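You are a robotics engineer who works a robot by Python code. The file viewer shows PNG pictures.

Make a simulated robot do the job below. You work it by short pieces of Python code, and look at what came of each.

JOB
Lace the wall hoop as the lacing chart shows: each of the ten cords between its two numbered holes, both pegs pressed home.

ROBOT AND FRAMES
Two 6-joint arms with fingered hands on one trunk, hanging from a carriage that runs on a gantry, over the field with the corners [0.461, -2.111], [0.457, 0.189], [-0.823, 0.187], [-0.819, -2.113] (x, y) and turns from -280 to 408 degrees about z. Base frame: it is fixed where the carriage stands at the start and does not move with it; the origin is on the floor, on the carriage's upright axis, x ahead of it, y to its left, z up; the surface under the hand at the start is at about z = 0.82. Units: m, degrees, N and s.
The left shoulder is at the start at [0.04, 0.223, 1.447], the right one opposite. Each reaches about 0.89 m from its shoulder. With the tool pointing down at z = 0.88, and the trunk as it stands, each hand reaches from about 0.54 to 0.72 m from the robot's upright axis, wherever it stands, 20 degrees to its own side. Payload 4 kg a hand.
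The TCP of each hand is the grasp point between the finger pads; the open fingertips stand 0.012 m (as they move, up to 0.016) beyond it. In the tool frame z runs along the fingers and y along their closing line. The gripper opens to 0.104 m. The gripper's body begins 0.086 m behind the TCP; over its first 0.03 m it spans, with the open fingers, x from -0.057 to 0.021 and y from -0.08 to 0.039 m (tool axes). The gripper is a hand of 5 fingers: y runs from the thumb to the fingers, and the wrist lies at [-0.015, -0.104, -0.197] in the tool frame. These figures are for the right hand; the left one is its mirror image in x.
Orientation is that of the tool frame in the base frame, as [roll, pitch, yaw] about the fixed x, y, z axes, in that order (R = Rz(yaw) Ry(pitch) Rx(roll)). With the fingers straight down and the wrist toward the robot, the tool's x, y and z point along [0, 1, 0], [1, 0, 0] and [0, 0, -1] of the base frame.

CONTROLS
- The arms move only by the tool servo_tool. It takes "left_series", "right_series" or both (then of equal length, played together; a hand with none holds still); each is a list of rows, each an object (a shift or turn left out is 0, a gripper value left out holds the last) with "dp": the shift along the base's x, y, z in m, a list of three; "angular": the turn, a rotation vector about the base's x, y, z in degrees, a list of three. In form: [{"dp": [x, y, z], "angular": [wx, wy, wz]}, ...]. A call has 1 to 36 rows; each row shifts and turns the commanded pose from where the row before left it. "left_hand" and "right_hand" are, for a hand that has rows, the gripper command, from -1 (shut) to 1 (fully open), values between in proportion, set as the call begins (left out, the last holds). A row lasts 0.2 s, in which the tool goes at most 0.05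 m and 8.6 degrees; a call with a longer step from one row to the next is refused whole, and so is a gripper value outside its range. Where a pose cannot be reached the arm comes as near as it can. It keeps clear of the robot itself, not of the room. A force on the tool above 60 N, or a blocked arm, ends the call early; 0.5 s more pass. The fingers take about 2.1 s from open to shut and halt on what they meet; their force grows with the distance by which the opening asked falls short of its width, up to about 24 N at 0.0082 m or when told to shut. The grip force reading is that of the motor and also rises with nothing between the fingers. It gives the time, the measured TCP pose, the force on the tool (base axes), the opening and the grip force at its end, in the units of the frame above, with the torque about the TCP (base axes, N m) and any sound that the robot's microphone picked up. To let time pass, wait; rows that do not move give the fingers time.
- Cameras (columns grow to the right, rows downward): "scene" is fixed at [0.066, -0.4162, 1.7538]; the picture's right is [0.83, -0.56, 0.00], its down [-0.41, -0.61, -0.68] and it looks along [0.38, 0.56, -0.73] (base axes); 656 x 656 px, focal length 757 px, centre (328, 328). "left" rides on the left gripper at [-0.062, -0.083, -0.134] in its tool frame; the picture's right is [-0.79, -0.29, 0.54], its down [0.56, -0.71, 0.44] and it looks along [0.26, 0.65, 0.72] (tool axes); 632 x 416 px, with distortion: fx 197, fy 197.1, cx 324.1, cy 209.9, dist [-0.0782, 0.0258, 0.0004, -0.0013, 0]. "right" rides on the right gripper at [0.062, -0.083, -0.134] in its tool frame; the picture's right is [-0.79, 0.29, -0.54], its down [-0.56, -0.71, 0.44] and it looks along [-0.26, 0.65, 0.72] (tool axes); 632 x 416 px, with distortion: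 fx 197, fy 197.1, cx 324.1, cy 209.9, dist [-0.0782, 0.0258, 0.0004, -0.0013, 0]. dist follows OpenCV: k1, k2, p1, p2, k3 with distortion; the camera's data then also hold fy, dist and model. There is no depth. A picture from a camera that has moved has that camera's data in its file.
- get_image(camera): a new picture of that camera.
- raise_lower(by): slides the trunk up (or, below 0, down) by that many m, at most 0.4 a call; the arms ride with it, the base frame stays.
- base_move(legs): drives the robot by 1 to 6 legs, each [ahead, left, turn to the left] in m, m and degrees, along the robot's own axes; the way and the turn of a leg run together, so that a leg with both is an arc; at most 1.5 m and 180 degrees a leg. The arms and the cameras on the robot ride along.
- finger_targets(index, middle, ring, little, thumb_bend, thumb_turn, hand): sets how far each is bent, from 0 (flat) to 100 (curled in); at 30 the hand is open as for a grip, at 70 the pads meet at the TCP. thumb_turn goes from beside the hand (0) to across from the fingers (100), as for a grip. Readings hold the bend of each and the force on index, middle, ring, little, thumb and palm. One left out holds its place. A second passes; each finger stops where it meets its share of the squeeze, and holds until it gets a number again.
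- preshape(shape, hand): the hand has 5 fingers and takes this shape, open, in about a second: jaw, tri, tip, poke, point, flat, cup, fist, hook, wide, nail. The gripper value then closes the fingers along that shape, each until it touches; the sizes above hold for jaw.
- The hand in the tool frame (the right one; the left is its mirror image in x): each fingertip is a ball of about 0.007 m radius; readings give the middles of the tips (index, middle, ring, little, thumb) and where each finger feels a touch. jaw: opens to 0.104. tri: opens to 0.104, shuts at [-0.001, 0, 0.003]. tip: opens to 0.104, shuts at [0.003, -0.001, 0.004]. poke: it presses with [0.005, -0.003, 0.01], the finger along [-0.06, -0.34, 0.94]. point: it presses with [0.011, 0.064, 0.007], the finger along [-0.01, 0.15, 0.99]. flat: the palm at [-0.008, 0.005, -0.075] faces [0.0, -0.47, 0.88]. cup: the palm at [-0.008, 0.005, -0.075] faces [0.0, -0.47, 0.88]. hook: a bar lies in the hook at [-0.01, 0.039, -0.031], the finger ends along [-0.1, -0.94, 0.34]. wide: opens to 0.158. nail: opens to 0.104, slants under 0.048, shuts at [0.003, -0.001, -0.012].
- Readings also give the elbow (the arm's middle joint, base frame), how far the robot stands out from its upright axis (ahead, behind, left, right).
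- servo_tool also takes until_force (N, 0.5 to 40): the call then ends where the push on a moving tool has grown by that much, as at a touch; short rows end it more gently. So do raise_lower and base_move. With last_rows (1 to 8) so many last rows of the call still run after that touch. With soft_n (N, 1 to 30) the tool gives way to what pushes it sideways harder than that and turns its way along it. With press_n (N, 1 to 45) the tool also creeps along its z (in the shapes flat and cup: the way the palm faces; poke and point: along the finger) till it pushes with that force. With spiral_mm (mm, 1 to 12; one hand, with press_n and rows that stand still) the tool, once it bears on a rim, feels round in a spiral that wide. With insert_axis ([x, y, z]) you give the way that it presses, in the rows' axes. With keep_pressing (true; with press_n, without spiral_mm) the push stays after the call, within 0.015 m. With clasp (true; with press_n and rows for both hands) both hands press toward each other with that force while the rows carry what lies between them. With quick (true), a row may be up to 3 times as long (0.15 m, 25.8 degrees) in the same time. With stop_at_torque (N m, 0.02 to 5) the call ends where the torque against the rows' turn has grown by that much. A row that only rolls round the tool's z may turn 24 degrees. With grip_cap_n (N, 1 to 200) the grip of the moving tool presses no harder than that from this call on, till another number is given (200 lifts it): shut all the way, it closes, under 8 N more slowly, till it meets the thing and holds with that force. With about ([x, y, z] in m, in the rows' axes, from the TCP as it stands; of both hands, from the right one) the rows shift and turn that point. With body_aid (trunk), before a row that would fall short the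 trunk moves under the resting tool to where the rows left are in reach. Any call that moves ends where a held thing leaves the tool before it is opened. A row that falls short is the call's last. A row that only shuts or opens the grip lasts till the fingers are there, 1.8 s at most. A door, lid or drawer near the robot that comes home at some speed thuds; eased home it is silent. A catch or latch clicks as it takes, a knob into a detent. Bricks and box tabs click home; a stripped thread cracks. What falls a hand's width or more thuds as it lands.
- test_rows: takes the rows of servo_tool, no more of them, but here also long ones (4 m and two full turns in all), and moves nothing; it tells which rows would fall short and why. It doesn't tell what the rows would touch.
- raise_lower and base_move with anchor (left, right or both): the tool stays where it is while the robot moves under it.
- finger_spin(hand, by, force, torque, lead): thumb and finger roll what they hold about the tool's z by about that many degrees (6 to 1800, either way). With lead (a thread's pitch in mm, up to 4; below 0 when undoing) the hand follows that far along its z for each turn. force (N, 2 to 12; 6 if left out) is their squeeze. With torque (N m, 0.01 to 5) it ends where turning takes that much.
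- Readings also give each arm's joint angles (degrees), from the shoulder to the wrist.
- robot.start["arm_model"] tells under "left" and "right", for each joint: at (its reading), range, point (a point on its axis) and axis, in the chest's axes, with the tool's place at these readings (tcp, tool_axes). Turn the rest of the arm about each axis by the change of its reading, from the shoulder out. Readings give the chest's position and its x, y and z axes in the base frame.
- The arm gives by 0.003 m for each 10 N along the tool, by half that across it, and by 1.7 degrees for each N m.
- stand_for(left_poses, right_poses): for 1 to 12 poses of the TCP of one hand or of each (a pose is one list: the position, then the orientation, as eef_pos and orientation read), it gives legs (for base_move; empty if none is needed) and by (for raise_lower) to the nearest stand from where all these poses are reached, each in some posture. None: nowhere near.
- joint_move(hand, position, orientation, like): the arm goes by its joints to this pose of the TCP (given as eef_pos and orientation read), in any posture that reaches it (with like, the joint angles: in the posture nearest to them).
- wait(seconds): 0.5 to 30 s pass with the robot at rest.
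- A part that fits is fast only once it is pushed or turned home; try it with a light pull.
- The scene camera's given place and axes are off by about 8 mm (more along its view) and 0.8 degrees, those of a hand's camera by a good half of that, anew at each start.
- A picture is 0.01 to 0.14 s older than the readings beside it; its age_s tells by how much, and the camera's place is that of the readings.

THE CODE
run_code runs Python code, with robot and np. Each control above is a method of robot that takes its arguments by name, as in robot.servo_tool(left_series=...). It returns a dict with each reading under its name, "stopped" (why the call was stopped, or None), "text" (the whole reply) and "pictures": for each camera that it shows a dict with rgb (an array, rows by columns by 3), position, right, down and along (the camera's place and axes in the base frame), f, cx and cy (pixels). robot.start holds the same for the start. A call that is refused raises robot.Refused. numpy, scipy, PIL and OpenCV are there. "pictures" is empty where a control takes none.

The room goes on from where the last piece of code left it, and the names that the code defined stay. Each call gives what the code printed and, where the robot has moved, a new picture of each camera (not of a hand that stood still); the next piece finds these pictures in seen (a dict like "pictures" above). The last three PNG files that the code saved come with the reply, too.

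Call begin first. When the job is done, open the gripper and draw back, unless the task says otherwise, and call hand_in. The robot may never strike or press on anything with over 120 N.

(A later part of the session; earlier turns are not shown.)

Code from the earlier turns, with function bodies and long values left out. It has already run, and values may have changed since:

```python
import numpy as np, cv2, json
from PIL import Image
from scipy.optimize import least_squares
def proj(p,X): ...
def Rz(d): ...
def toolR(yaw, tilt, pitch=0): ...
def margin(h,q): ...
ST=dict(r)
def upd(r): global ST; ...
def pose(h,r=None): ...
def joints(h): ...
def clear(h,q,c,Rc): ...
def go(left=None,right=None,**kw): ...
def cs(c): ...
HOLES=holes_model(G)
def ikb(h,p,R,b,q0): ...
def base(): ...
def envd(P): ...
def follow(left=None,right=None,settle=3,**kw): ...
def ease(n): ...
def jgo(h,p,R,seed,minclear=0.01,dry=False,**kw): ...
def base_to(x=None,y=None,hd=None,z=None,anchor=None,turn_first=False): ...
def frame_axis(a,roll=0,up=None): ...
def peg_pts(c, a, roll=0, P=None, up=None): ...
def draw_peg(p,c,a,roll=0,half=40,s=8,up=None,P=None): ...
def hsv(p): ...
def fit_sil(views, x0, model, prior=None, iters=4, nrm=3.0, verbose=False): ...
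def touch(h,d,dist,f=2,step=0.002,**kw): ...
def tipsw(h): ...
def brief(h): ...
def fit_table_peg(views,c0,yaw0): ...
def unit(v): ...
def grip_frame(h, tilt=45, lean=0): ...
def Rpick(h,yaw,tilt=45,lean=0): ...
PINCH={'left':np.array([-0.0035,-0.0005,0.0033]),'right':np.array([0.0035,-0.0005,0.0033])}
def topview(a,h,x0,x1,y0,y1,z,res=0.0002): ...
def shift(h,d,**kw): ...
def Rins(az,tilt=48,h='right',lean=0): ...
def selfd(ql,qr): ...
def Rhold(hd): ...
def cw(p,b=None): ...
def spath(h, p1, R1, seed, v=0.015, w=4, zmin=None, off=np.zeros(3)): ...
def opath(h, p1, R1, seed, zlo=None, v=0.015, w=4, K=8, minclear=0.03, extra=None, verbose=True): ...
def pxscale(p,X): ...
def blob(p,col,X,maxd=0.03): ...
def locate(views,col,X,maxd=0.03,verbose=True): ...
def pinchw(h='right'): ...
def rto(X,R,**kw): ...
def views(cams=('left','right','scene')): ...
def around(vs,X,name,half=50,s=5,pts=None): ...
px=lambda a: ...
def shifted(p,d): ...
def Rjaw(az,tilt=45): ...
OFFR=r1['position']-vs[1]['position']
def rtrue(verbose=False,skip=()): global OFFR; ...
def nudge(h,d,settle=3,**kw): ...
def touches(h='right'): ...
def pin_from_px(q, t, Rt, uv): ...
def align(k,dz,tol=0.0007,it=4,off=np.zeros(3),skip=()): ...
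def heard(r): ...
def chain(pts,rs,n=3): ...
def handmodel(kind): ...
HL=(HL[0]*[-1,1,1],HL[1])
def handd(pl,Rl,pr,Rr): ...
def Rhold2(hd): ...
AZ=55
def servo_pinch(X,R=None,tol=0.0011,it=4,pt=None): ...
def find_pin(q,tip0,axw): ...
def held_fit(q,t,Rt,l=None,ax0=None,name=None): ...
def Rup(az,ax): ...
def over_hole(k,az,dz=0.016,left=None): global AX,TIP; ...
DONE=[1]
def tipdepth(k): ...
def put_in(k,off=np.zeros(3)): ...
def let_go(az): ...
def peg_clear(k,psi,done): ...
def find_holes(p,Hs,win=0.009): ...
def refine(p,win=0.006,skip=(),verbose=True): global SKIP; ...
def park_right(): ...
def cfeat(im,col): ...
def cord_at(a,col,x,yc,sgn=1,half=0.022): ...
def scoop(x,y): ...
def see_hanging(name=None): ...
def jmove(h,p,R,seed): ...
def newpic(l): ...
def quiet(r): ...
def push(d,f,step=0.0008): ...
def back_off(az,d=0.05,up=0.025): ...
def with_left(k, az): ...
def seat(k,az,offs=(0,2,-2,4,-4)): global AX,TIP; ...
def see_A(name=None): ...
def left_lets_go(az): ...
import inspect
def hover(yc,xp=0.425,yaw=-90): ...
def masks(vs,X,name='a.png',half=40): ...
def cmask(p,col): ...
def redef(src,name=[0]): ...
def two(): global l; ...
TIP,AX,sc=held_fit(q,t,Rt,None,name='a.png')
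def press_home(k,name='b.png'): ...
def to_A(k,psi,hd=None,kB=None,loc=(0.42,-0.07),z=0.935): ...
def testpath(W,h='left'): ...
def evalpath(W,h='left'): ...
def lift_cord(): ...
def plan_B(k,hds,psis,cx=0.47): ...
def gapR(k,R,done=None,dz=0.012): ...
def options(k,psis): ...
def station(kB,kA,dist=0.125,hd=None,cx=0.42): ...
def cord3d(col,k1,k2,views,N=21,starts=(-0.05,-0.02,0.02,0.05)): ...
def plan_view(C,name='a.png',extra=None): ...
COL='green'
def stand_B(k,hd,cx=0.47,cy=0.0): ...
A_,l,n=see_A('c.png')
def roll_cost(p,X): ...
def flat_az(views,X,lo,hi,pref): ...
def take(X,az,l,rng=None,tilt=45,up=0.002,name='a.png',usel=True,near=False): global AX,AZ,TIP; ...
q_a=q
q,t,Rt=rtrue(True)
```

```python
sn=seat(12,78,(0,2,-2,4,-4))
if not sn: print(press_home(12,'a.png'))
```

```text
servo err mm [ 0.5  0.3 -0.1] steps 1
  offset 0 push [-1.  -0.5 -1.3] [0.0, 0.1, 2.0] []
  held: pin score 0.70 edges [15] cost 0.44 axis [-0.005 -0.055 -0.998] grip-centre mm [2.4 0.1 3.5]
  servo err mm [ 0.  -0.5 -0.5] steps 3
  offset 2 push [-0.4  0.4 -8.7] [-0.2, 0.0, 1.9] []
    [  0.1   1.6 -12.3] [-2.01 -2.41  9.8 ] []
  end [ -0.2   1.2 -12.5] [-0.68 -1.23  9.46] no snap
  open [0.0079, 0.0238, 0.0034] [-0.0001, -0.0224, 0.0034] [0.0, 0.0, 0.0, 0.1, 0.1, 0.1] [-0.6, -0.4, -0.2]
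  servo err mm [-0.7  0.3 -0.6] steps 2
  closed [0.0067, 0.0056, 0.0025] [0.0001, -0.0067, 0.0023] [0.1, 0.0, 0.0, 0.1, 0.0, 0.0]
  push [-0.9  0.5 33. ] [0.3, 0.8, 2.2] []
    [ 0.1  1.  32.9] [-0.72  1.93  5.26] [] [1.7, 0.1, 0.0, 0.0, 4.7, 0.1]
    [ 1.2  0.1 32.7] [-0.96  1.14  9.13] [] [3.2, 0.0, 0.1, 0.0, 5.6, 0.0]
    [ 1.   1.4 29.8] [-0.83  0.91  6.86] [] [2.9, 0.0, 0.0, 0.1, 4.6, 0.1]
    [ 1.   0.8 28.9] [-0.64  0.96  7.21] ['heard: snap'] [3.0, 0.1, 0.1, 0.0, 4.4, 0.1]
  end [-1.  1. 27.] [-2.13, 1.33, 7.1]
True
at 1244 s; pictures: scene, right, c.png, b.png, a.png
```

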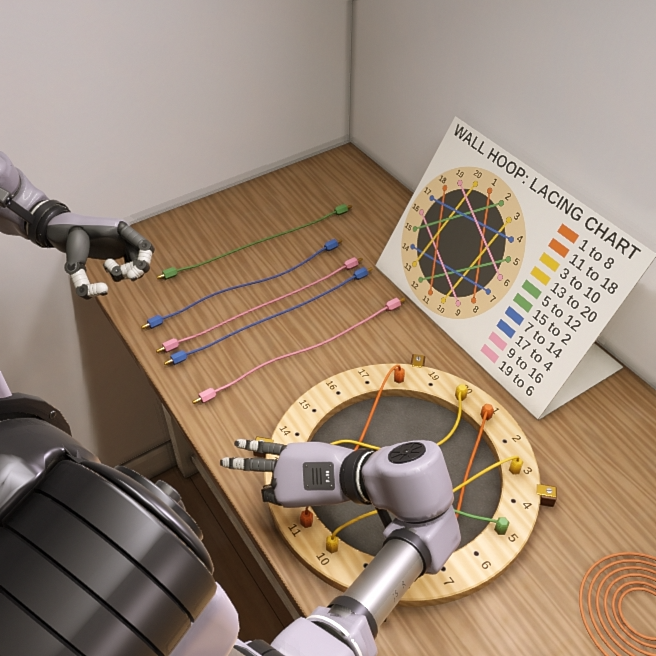

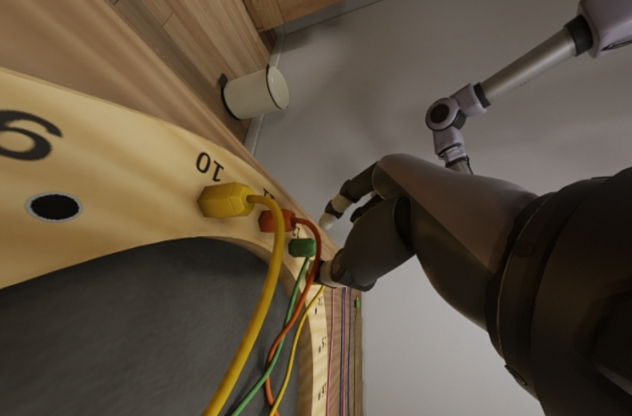

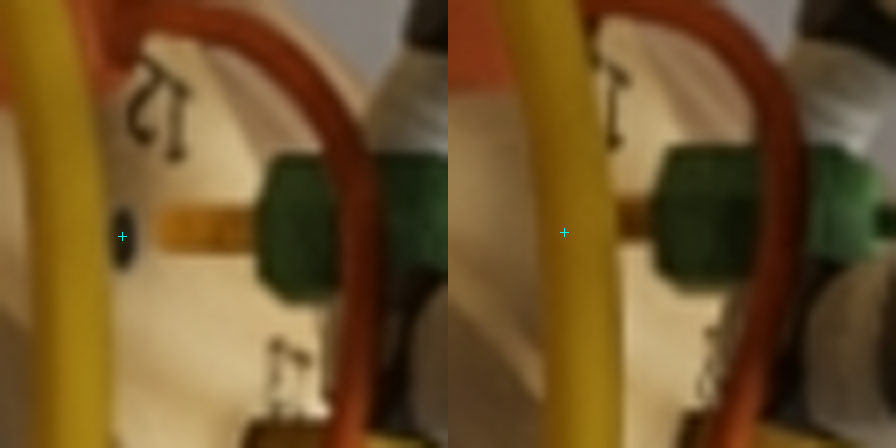

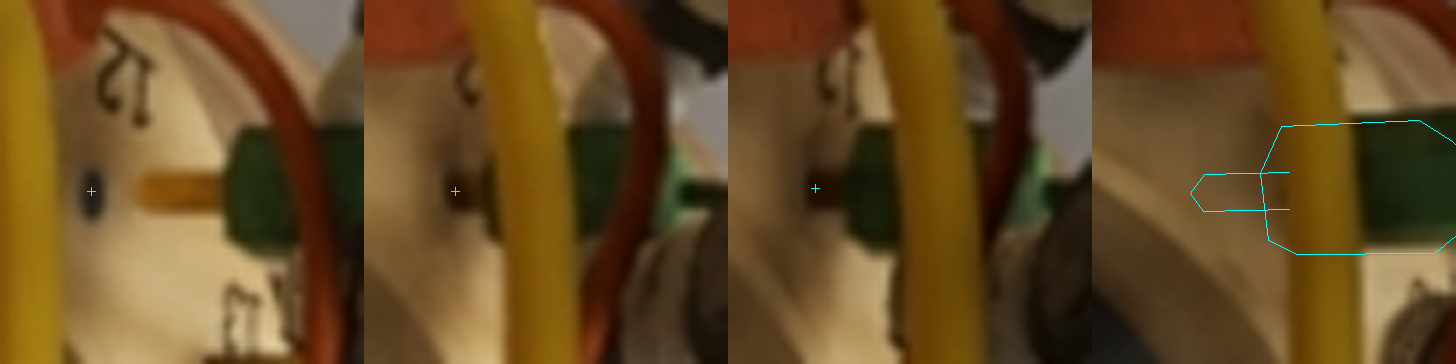

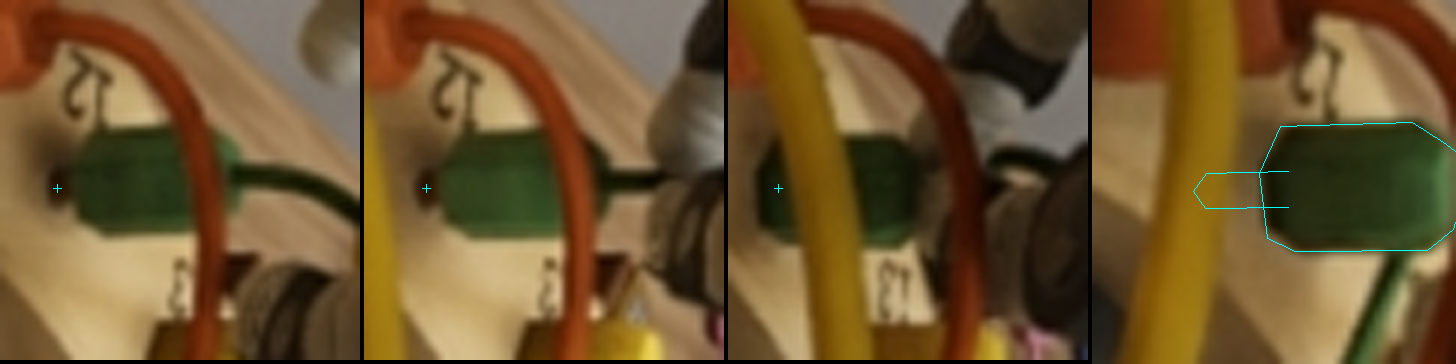

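```python
back_off(78,d=0.005,up=0.06); park_right()
b=[0.12,0.183,0,1.42]
for yaw,xp in ((90,0.64),(90,0.62),(-90,0.505),(-80,0.505)):
  for bx in (0.12,0.08):
    for hd in (0,15,-15):
        b=[bx,0.183,hd,1.42]; o=[]
        for zz in (0.812,0.97):
            q,ok,c,Rc=ikb('left',[xp,0.583,zz],toolR(yaw,0),b,[0,10,90,-20,-95,105] if yaw>0 else [15,18,75,54,-92,-92]); o.append((ok,q.round().astype(int).tolist(),round(margin('left',q)),'%.3f %s'%clear('left',q,c,Rc)[:2]))
        print(yaw,xp,bx,hd,o)
```

```text
90 0.64 0.12 0 [(True, [27, 2, 39, -38, -70, 104], 10, '0.019 table'), (True, [23, 3, 75, -35, -96, 84], 11, '0.078 chart')]
90 0.64 0.12 15 [(False, [40, -8, 24, -51, -62, 108], 0, '0.071 table'), (False, [34, -8, 57, -47, -86, 83], 0, '0.086 wally')]
90 0.64 0.12 -15 [(True, [10, 16, 60, -21, -79, 107], 24, '0.019 table'), (True, [7, 23, 92, -14, -107, 97], 8, '0.078 chart')]
90 0.64 0.08 0 [(False, [39, 2, 24, -41, -62, 110], 0, '0.058 table'), (True, [30, 3, 64, -35, -93, 87], 11, '0.078 chart')]
90 0.64 0.08 15 [(False, [47, -8, 24, -52, -60, 112], 0, '0.093 wally'), (False, [43, -8, 40, -46, -82, 89], 0, '0.085 wally')]
90 0.64 0.08 -15 [(True, [19, 15, 48, -23, -75, 107], 23, '0.019 table'), (True, [14, 22, 83, -16, -103, 95], 12, '0.078 chart')]
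90 0.62 0.12 0 [(True, [22, 2, 47, -37, -72, 102], 10, '0.019 table'), (True, [19, 3, 81, -34, -98, 84], 11, '0.088 chart')]
90 0.62 0.12 15 [(False, [39, -8, 24, -52, -61, 109], 0, '0.060 table'), (False, [30, -8, 63, -48, -87, 81], 0, '0.086 wally')]
90 0.62 0.12 -15 [(True, [6, 16, 66, -20, -81, 107], 24, '0.019 table'), (True, [3, 24, 97, -13, -108, 99], 7, '0.088 chart')]
90 0.62 0.08 0 [(True, [32, 2, 29, -39, -66, 106], 5, '0.019 table'), (True, [26, 3, 70, -35, -95, 85], 11, '0.088 chart')]
90 0.62 0.08 15 [(False, [44, -8, 24, -52, -61, 110], 0, '0.099 wally'), (False, [38, -8, 49, -47, -84, 86], 0, '0.085 wally')]
90 0.62 0.08 -15 [(True, [14, 16, 54, -22, -77, 107], 24, '0.019 table'), (True, [10, 23, 88, -15, -105, 96], 10, '0.088 chart')]
-90 0.505 0.12 0 [(True, [11, 28, 67, 64, -88, -105], 27, '-0.006 wally'), (True, [2, 45, 99, 83, -93, -80], 22, '-0.006 wally')]
-90 0.505 0.12 15 [(True, [32, 11, 43, 43, -92, -117], 19, '-0.004 wally'), (False, [24, 16, 84, 55, -115, -91], 0, '-0.006 wally')]
-90 0.505 0.12 -15 [(True, [-14, 47, 77, 90, -69, -101], 46, '-0.006 wally'), (False, [-56, 107, 95, 164, -36, -124], 0, '0.002 wally')]
-90 0.505 0.08 0 [(True, [21, 25, 54, 60, -89, -109], 26, '-0.005 wally'), (True, [12, 39, 90, 76, -100, -82], 15, '-0.006 wally')]
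-90 0.505 0.08 15 [(False, [53, 9, 24, 40, -77, -129], 0, '-0.013 wally'), (True, [32, 13, 73, 49, -114, -96], 1, '-0.006 wally')]
-90 0.505 0.08 -15 [(True, [-4, 43, 68, 85, -75, -103], 40, '-0.006 wally'), (True, [-31, 82, 98, 121, -53, -91], 35, '-0.032 wally')]
-80 0.505 0.12 0 [(True, [6, 30, 71, 68, -82, -96], 33, '-0.006 wally'), (True, [-2, 49, 102, 84, -83, -71], 32, '-0.007 wally')]
-80 0.505 0.12 15 [(True, [27, 12, 51, 47, -89, -107], 20, '-0.005 wally'), (True, [21, 18, 89, 57, -109, -82], 6, '-0.008 wally')]
-80 0.505 0.12 -15 [(True, [-19, 49, 80, 93, -60, -93], 47, '-0.007 wally'), (False, [-62, 110, 91, 164, -34, -131], 0, '-0.017 wally')]
-80 0.505 0.08 0 [(True, [16, 27, 60, 63, -83, -99], 32, '-0.006 wally'), (True, [8, 41, 94, 78, -91, -73], 24, '-0.008 wally')]
-80 0.505 0.08 15 [(False, [43, 10, 24, 44, -80, -116], 0, '-0.003 wally'), (True, [29, 14, 78, 52, -108, -86], 7, '-0.007 wally')]
-80 0.505 0.08 -15 [(True, [-9, 45, 72, 89, -66, -94], 48, '-0.007 wally'), (True, [-43, 94, 98, 142, -37, -97], 22, '-0.024 wally')]
at 1249 s; pictures: scene, right
```

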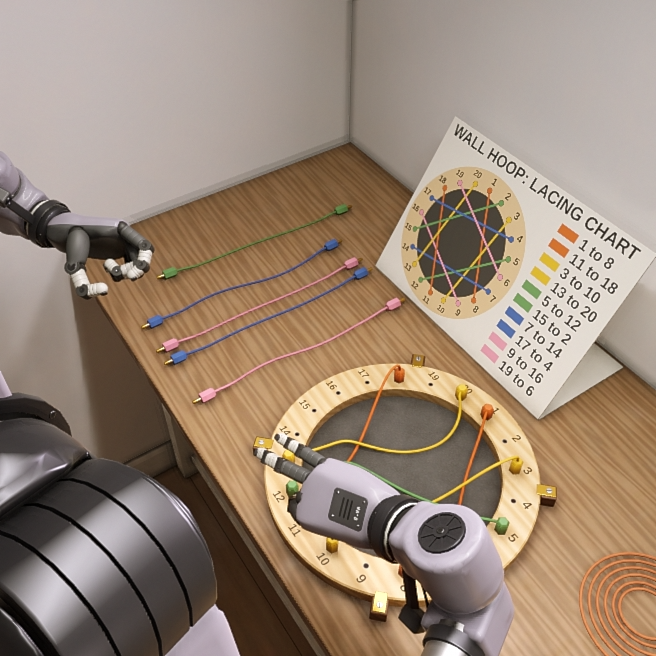

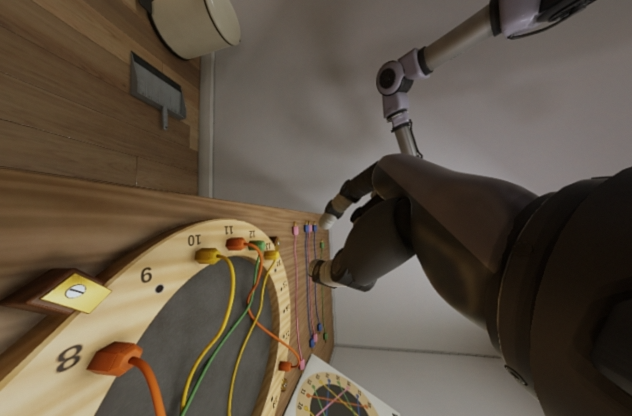

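```python
def bclear(b0,b1,n=6):
    w=(9,'',0,'')
    for t in np.linspace(0,1,n):
        b=np.array(b0)*(1-t)+np.array(b1)*t
        for h in ('left','right'): w=min(w,clear(h,joints(h),np.array([b[0],b[1],b[3]]),Rz(b[2]))+(h,))
    return w
def drive(x,y,hd,z=None):
    b=base(); x=min(x,0.12); y=min(y,0.183); z1=b[3] if z is None else z; zz=max(b[3],z1); e=[x,y,hd,zz]; s_=[*b[:3],zz]
    o=[min(bclear(s_,v),bclear(v,e),bclear(e,[x,y,hd,z1])) for v in ([x,y,b[2],zz],[b[0],b[1],hd,zz])]
    tf=o[1][0]>o[0][0]+0.005; print('  drive clearance',o[int(tf)],'turn first' if tf else ''); assert o[int(tf)][0]>0.02
    return base_to(x,y,hd,z,turn_first=tf)
def hover(yc,xp=0.425,yaw=-90,hd=0):
    if yaw<0: bx,by,seed=xp-0.44,yc-0.30,[15,18,75,54,-92,-92]
    else: bx,by,seed=xp-0.52,yc-0.40,[0,10,90,-20,-95,105]
    print('base',drive(bx,by,hd,1.42))
    L,ok=opath('left',np.array([xp,yc,0.90]),toolR(yaw,0),seed,v=0.03,w=7,K=6,minclear=0.05); assert ok
    follow(left=L,left_hand=-0.76)
    go(left=([xp,yc,0.852],toolR(yaw,0)),v=0.012); r=upd(robot.wait(seconds=0.5))
    return cs('left')
print(drive(0.12,0.183,-15,1.42))
L,ok=opath('left',np.array([0.641,0.58,0.90]),toolR(90,0),[7,20,80,-18,-95,100],v=0.03,w=7,K=6,minclear=0.06); print(ok); print(np.array([x[0] for x in L[::3]]).round(3))
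```

```text
drive clearance (0.10286873255588545, 'chart', 10, 'left') turn first
[  0.1213   0.1843 -15.6      1.4195]
left opath n 26 margin 17 clear 0.048 chart 15 zmin 0.900 x 0.56..0.68 [  5.  20.  82. -16. -96. 102.]
True
[[0.561 0.27  1.101]
 [0.583 0.3   1.071]
 [0.607 0.337 1.044]
 [0.631 0.378 1.019]
 [0.654 0.421 0.996]
 [0.67  0.465 0.973]
 [0.675 0.509 0.95 ]
 [0.667 0.549 0.925]
 [0.644 0.578 0.902]]
at 1254 s; pictures: scene, right, left
```

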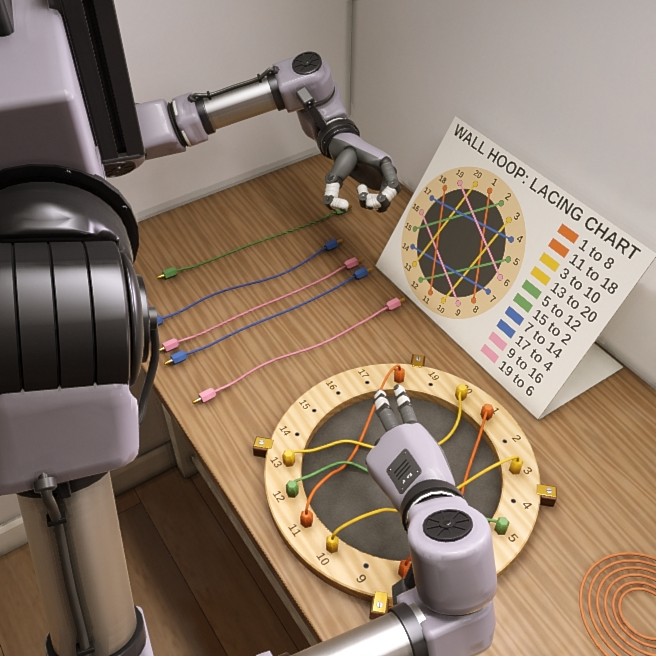

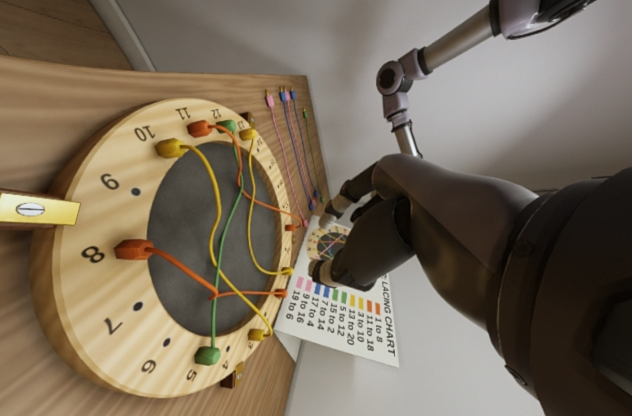

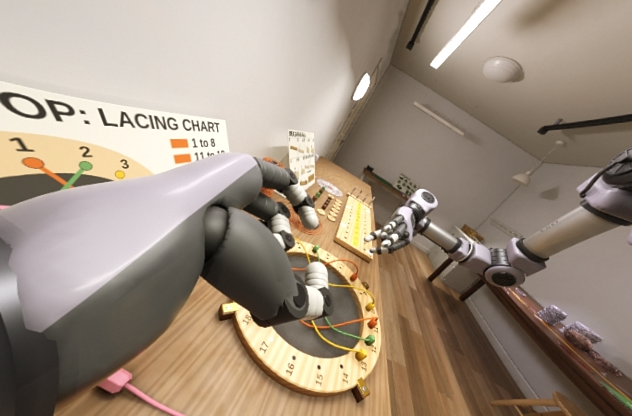

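```python
def handclear(L):
    w=(9,'')
    for p,R in L:
        d=envd(HL[0]@R.T+p); w=min(w,min((float((v-HL[1]).min()),k) for k,v in d.items()))
    return w
hc=handclear(L); print(hc); assert hc[0]>0.03
follow(left=L,left_hand=-0.76)
go(left=([0.641,0.58,0.852],toolR(90,0)),v=0.012); upd(robot.wait(seconds=0.5)); a=cs('left')
print(cord_at(a,COL,0.641,0.58,1),joints('left'),tipsw('left')[[0,4]],ST['left_grip_width'])
Image.fromarray(topview(a,'left',0.58,0.79,0.51,0.66,0.8225,0.0003)).save('a.png')
```

```text
(0.04798764991858912, 'chart')
(0.5844, -4.3, 51) [  6.7  17.7  71.8 -18.7 -87.5 104.4] [[0.6475 0.5918 0.8629]
 [0.6417 0.5649 0.8636]] 0.0135
at 1262 s; pictures: scene, left, a.png
```

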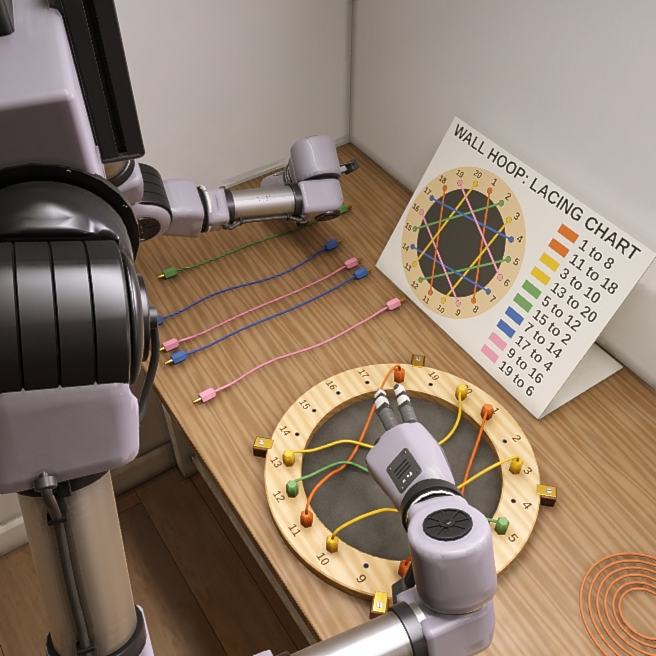

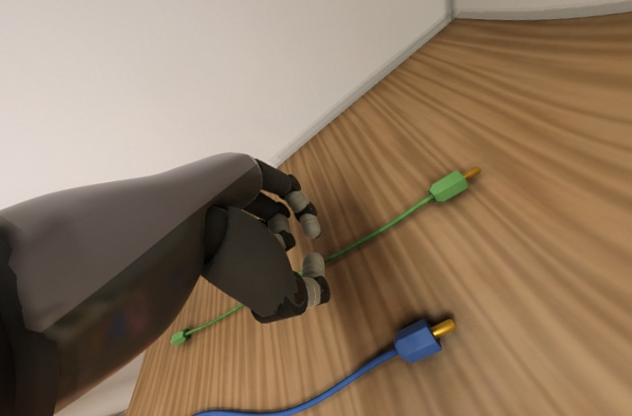

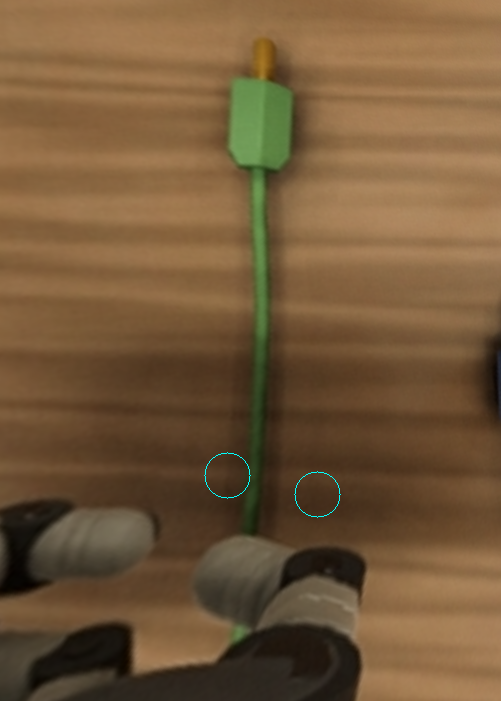

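```python
scoop(0.640,0.5842); p,R=pose('left'); print(joints('left'),p)
for W in ([(p*[1,1,0]+[-0.015,0,0.97],toolR(65,-18)),(p*[1,1,0]+[-0.03,-0.01,1.14],toolR(25,-55,-5))],
          [(p*[1,1,0]+[-0.015,0,0.97],toolR(65,-10)),(p*[1,1,0]+[-0.05,-0.04,1.135],toolR(25,-30,0))],
          [(p*[1,1,0]+[-0.015,0,0.97],toolR(65,-10)),(p*[1,1,0]+[-0.05,-0.04,1.135],toolR(15,-30,0))],
          [(p*[1,1,0]+[-0.015,0,0.97],toolR(65,-10)),(p*[1,1,0]+[-0.05,-0.04,1.135],toolR(35,-35,-5))]):
    print(evalpath(W))
```

```text
down [[0.6436, 0.5977, 0.8277], [0.6373, 0.5713, 0.8293]] [0.1, 0.0, 0.0, 0.0, 2.9, 0.1]
  lifted [-0.0059, 0.0025, -0.0115] [0.0003, -0.0084, -0.0131]
[  5.7  18.1  71.5 -18.2 -86.5 104.9] [0.6351 0.5851 0.8458]
(False, 0, -0.038, array([-51.,  81., 106., -89., -31., 172.]))
(False, 8, -0.028, array([-42.,  67., 136.,   2., -45., 112.]))
(False, 13, -0.036, array([-49.,  83., 126.,  -0., -25., 120.]))
(False, 5, -0.011, array([-44.,  54., 139.,  -8., -46., 113.]))
at 1271 s; pictures: scene, left
```

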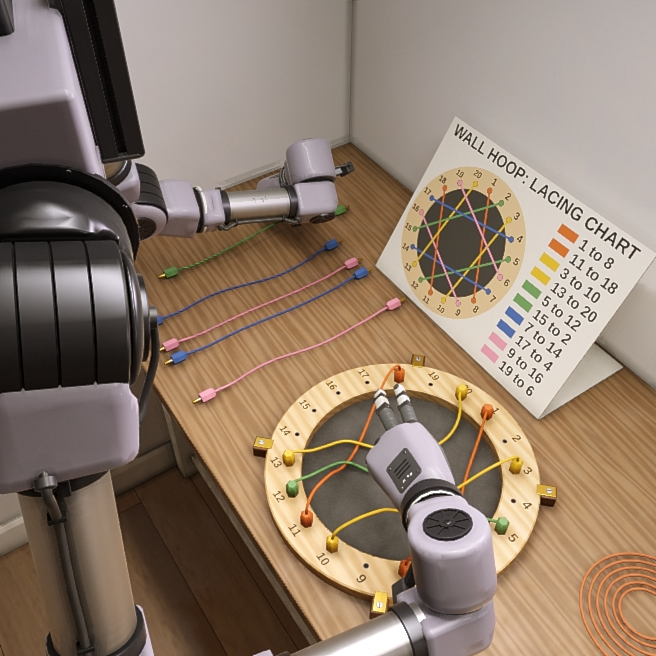

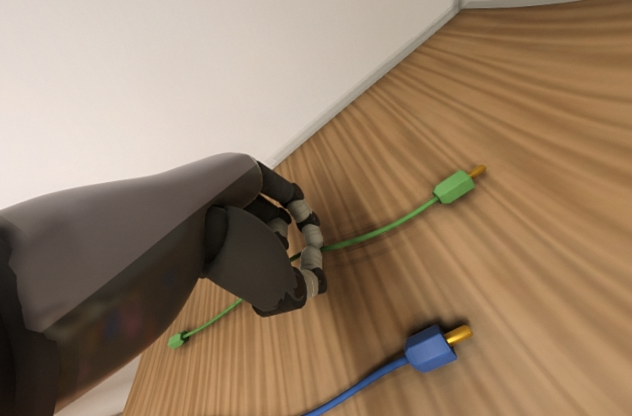

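```python
p,R=pose('left'); go(left=(p*[1,1,0]+[-0.01,0,0.96],R),v=0.013)
upd(robot.raise_lower(by=0.18)); print(base(),pose('left')[0],joints('left'))
L,ok=opath('left',cw([0.44,0.10,1.185+base()[3]-1.42]),Rhold2(base()[2]),[20,10,90,85,-100,0],K=6,v=0.015,w=4,minclear=0.06,extra=lambda q,p,R:[max(0,p[0]-0.63)*200]); print(ok,handclear(L)); print(np.array([x[0] for x in L[::4]]).round(3))
```

```text
[  0.1217   0.1847 -15.6      1.5463] [0.626  0.5848 1.086 ] [   2.3   24.6   95.3  -12.  -106.5  100. ]
left opath n 46 margin 3 clear 0.125 chart 15 zmin 1.088 x 0.57..0.63 [  24.   15.   99.  102. -101.   12.]
True (0.12889458943788795, 'chart')
[[0.627 0.581 1.088]
 [0.63  0.549 1.106]
 [0.631 0.515 1.123]
 [0.631 0.478 1.14 ]
 [0.631 0.44  1.157]
 [0.631 0.4   1.175]
 [0.629 0.358 1.194]
 [0.625 0.316 1.214]
 [0.617 0.273 1.236]
 [0.605 0.232 1.26 ]
 [0.589 0.194 1.285]
 [0.573 0.165 1.309]]
at 1277 s; pictures: scene, right, left
```

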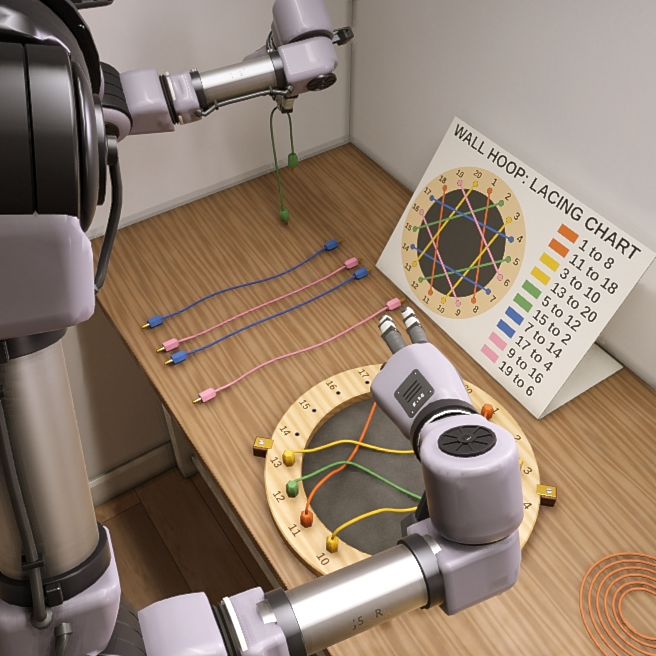

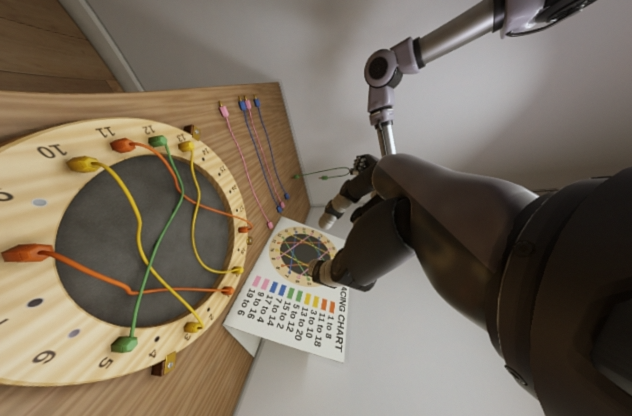

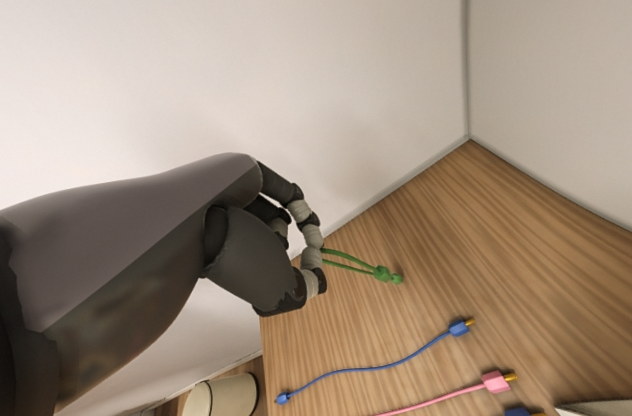

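```python
follow(left=L)
go(right=(cw([0.34,-0.15,1.02+base()[3]-1.42]),None),v=0.02)
upd(robot.raise_lower(by=float(1.425-base()[3]))); print(base(),pose('left')[0])
for k in (2,15): print(k,[(a,round(peg_clear(k,a,DONE)*1000)) for a in range(-30,100,10)])
plan_B(2,(0,10),(45,55,65))
```

```text
[  0.1217   0.1847 -15.6      1.4259] [0.5731 0.1636 1.1931]
2 [(-30, -1), (-20, 2), (-10, -5), (0, -9), (10, -9), (20, -5), (30, 0), (40, 8), (50, 16), (60, 24), (70, 20), (80, 15), (90, 11)]
15 [(-30, 24), (-20, 20), (-10, 19), (0, 20), (10, 22), (20, 16), (30, 16), (40, 28), (50, 38), (60, 37), (70, 38), (80, 38), (90, 39)]
0 45 [0.514 0.   ] gap 0.0119 [(True, 6, 0.026, [24, -2, 39, -115, 76, 17]), (True, 6, 0.109, [12, -2, 73, -119, 86, 36])]
0 55 [0.514 0.   ] gap 0.0198 [(True, 1, 0.026, [33, -1, 25, -118, 81, 8]), (True, 7, 0.108, [17, -1, 65, -120, 93, 30])]
0 65 [0.514 0.   ] gap 0.0223 [(False, 0, 0.03, [42, -1, 24, -123, 85, -1]), (True, 6, 0.082, [23, -2, 56, -122, 101, 23])]
10 45 [ 0.52  -0.009] gap 0.0119 [(True, 6, 0.026, [18, -2, 48, -113, 68, 23]), (True, 5, 0.109, [6, -3, 79, -120, 77, 42])]
10 55 [ 0.52  -0.009] gap 0.0198 [(True, 7, 0.026, [25, -1, 37, -115, 76, 16]), (True, 6, 0.109, [12, -2, 73, -119, 86, 36])]
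10 65 [ 0.52  -0.009] gap 0.0223 [(False, 0, 0.013, [35, 0, 24, -118, 81, 6]), (True, 7, 0.085, [17, -1, 65, -120, 93, 30])]
at 1294 s; pictures: scene, right, left
```

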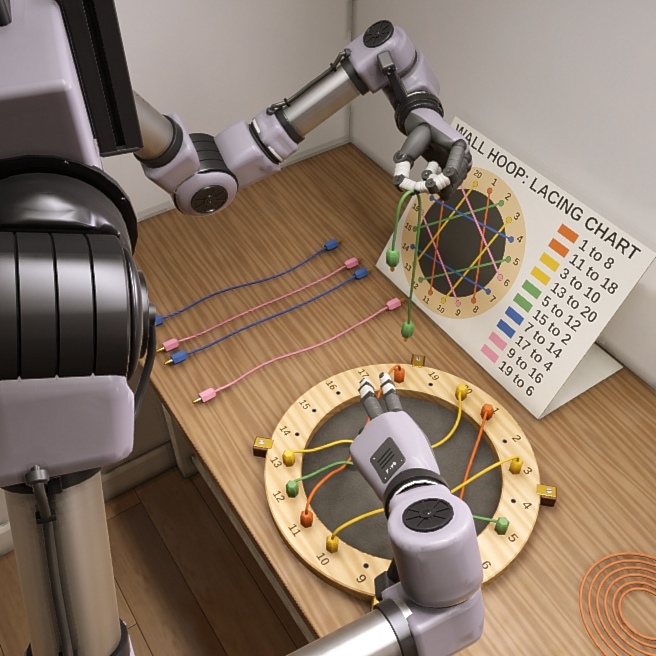

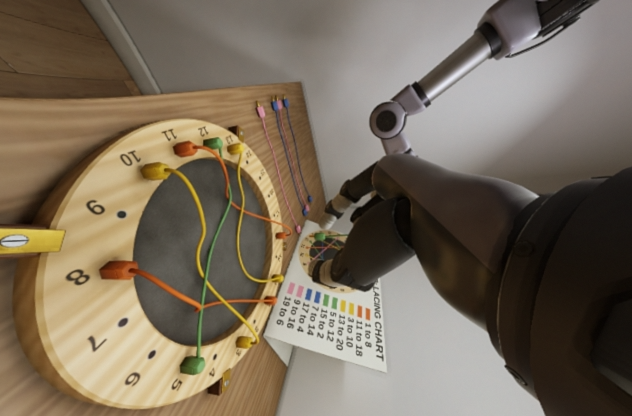

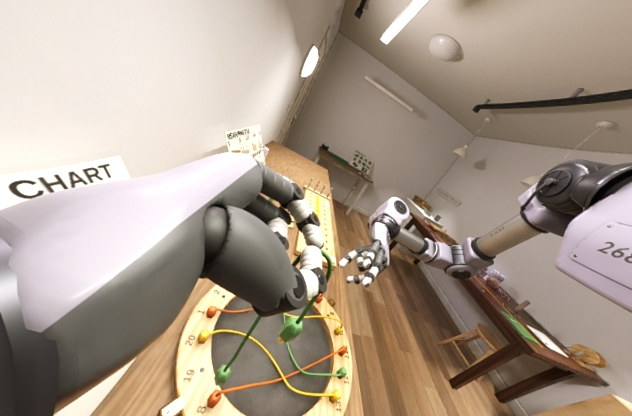

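```python
upd(robot.wait(seconds=2))
B,A_,l=see_hanging(); Rb=Rz(-base()[2]); OFFA=Rb@(A_-pose('left')[0]); OFFB=Rb@(B-pose('left')[0])
def stand_B(k,hd,cx=0.47,cy=0.0,zc=1.412):
    xy=HOLES[k-1][:2]-Rz(hd)[:2,:2]@[cx,cy]; xy=np.minimum(xy,[0.12,0.183])
    upd(robot.raise_lower(by=0.035))
    print('base',drive(xy[0],xy[1],hd))
    b=base(); loc=Rz(-b[2])[:2,:2]@(HOLES[k-1][:2]-b[:2]); dz=b[3]-zc
    go(left=(cw([min(loc[0],0.47)-0.015,-0.003,0.942-OFFB[2]+dz]),Rhold2(b[2])),right=(cw([0.34,-0.15,1.02+dz]),None),v=0.01,w=3)
    upd(robot.raise_lower(by=float(zc-base()[3]))); upd(robot.wait(seconds=3)); print('  hole in chest frame',loc,joints('left').round(),pose('left')[0])
stand_B(2,9,zc=1.385)
B,A_,l=see_hanging('a.png')
```

```text
[('left', ([223.6, 372.5], 289)), ('right', ([322.6, 236.8], 714)), ('scene', ([407.1, 328.3], 343))]
  -> [0.5853 0.1606 0.9526] [1.4, 1.0, 1.4]
[('left', ([291.2, 327.4], 314)), ('right', None), ('scene', ([392.6, 255.9], 392))]
  -> [0.553  0.1695 1.0994] [0.0, 0.0]
  offsets [ 0.0128  0.0005 -0.24  ] [-0.0208  0.0005 -0.0932]
  drive clearance (0.0860793783735299, 'chart', 10, 'left') 
base [ 0.122  -0.0926  8.4     1.4614]
  hole in chest frame [ 0.5169 -0.0032] [  29.   -3.  100.   86. -104.   17.] [ 0.5726 -0.0282  1.1828]
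[('left', ([222.8, 374.6], 285)), ('right', ([304.5, 266.0], 215)), ('scene', ([491.1, 418.0], 274))]
  -> [ 0.5853 -0.0241  0.9341] [1.3, 1.2, 2.0]
[('left', ([291.3, 327.2], 313)), ('right', None), ('scene', ([494.1, 357.0], 333))]
  -> [ 0.5523 -0.0306  1.0895] [0.6, 0.5]
  offsets [ 0.0131  0.0022 -0.2487] [-0.0204  0.0006 -0.0933]
at 1309 s; pictures: scene, right, left, a.png
```

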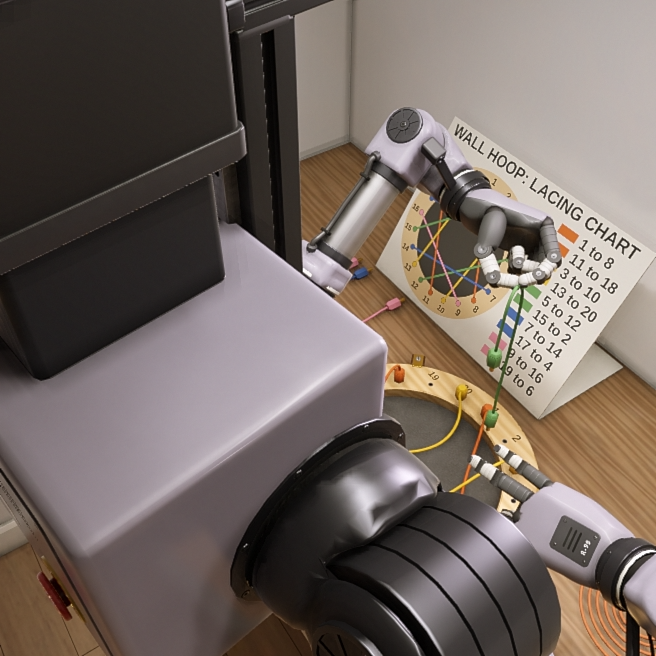

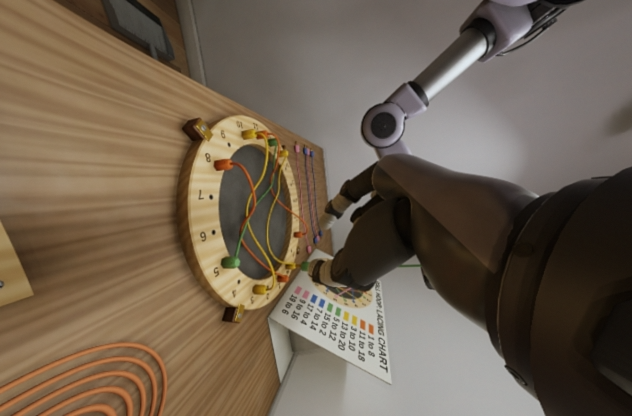

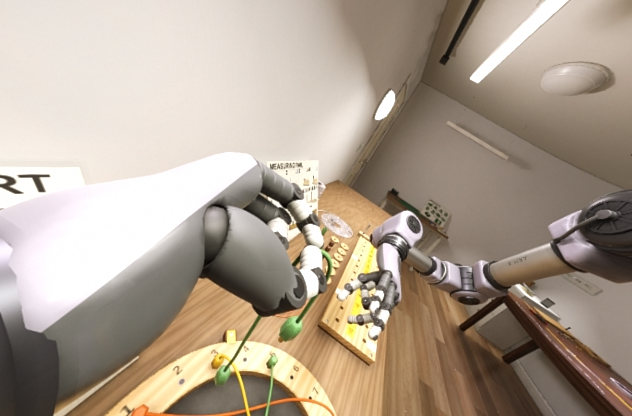

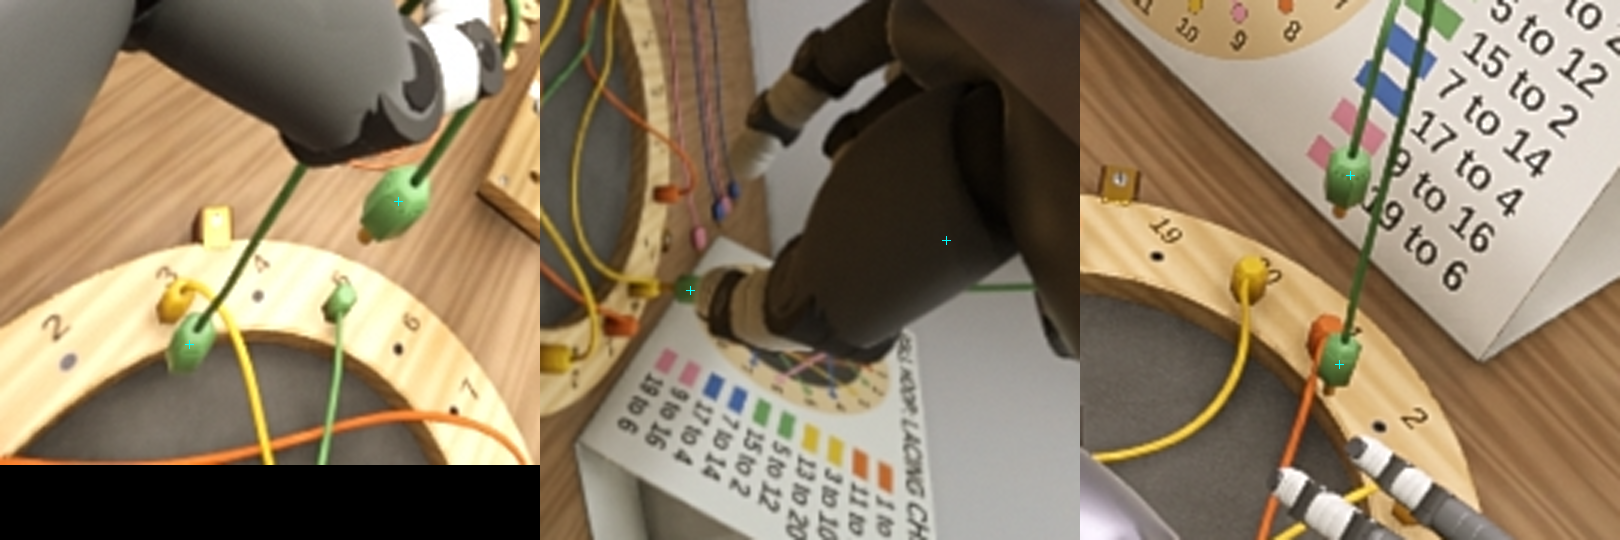

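```python
B,e=locate([l,cs('scene')],COL,B,0.015); OFFB=Rz(-base()[2])@(B-pose('left')[0])
take(B,52,l,rng=(28,78),usel=False)
options(2,(48,52,56,60))
```

```text
[('left', ([222.8, 374.6], 284)), ('scene', ([491.1, 418.0], 278))]
  -> [ 0.5847 -0.0238  0.9385] [0.2, 0.1]
  peg [ 0.5852 -0.0232  0.9391] moved mm [0.5 0.6 0.5] [('left', 280), ('right', 393)]
   right [2.38 2.16 2.02 1.93 1.44 1.15 1.   1.13 1.62 2.09 2.46 2.52]
   corner at 30 -> approach 36.0
  peg [ 0.5851 -0.0239  0.9381] moved mm [-0.1 -0.7 -1. ] [('left', 275), ('right', 438)]
  hand gap 0.120
  servo err mm [0.3 0.2 0.8] steps 2
  peg off by px 0.17368646974677684
  grip [12.5, 0.0, 0.0, 0.0, 12.5, 0.1] [0.0055, 0.0099, 0.002] [-0.0001, -0.0138, 0.0039] 0.0097
  held: pin score 0.51 edges [26] cost 0.21 axis [-0.046  0.06  -0.997] grip-centre mm [ 1.8 -0.4  1.1]
48 True [  18.   -3.   54. -120.   73.   26.] 5 gap 0.0139 clear 0.029 hoop
52 True [  20.   -2.   51. -120.   76.   23.] 6 gap 0.0169 clear 0.029 hoop
56 True [  23.   -2.   47. -120.   79.   20.] 6 gap 0.0199 clear 0.029 hoop
60 True [  26.   -2.   43. -121.   81.   17.] 6 gap 0.0230 clear 0.029 hoop
at 1331 s; pictures: scene, right, a.png
```

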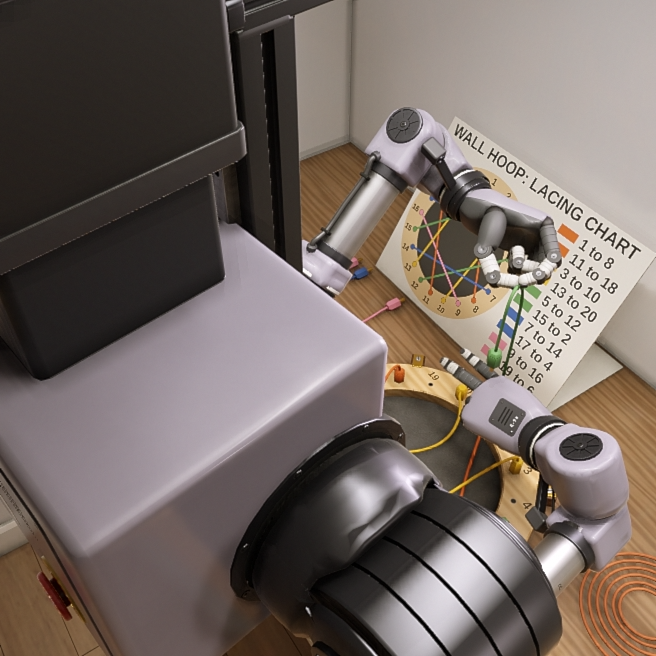

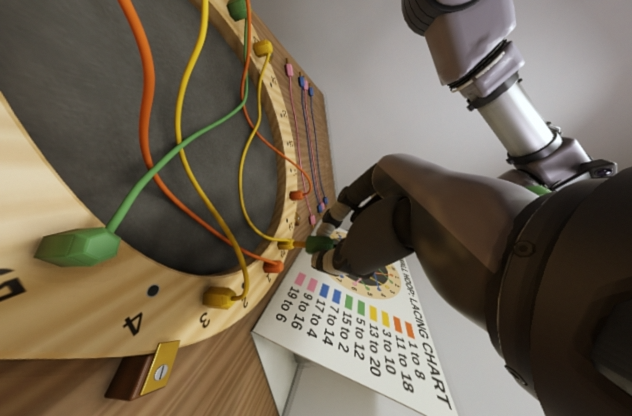

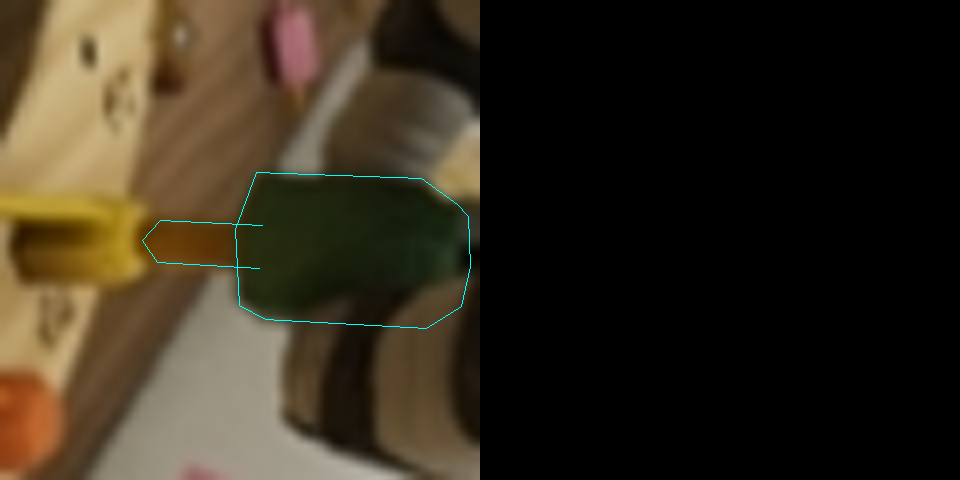

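```python
with_left(2,56); q,t,Rt=rtrue()
around([q],HOLES[1]+[0,0,0.014],'a.png',70,6,HOLES[[0,1,2,3,18,19]])
```

```text
OFF left [ 0.003  -0.0009  0.0004] [0. 0. 0.] []
  right holes [2, 4] shift [ 1.  -2.1 -1.1] res 0.06
  held: pin score 0.54 edges [24] cost 0.17 axis [-0.021 -0.027 -0.999] grip-centre mm [ 1.9 -0.1  1.2]
  tip-hole mm [ 1.   2.5 15.5] [  22.   -2.   55. -121.   82.   26.]
at 1336 s; pictures: scene, right, left, a.png
```

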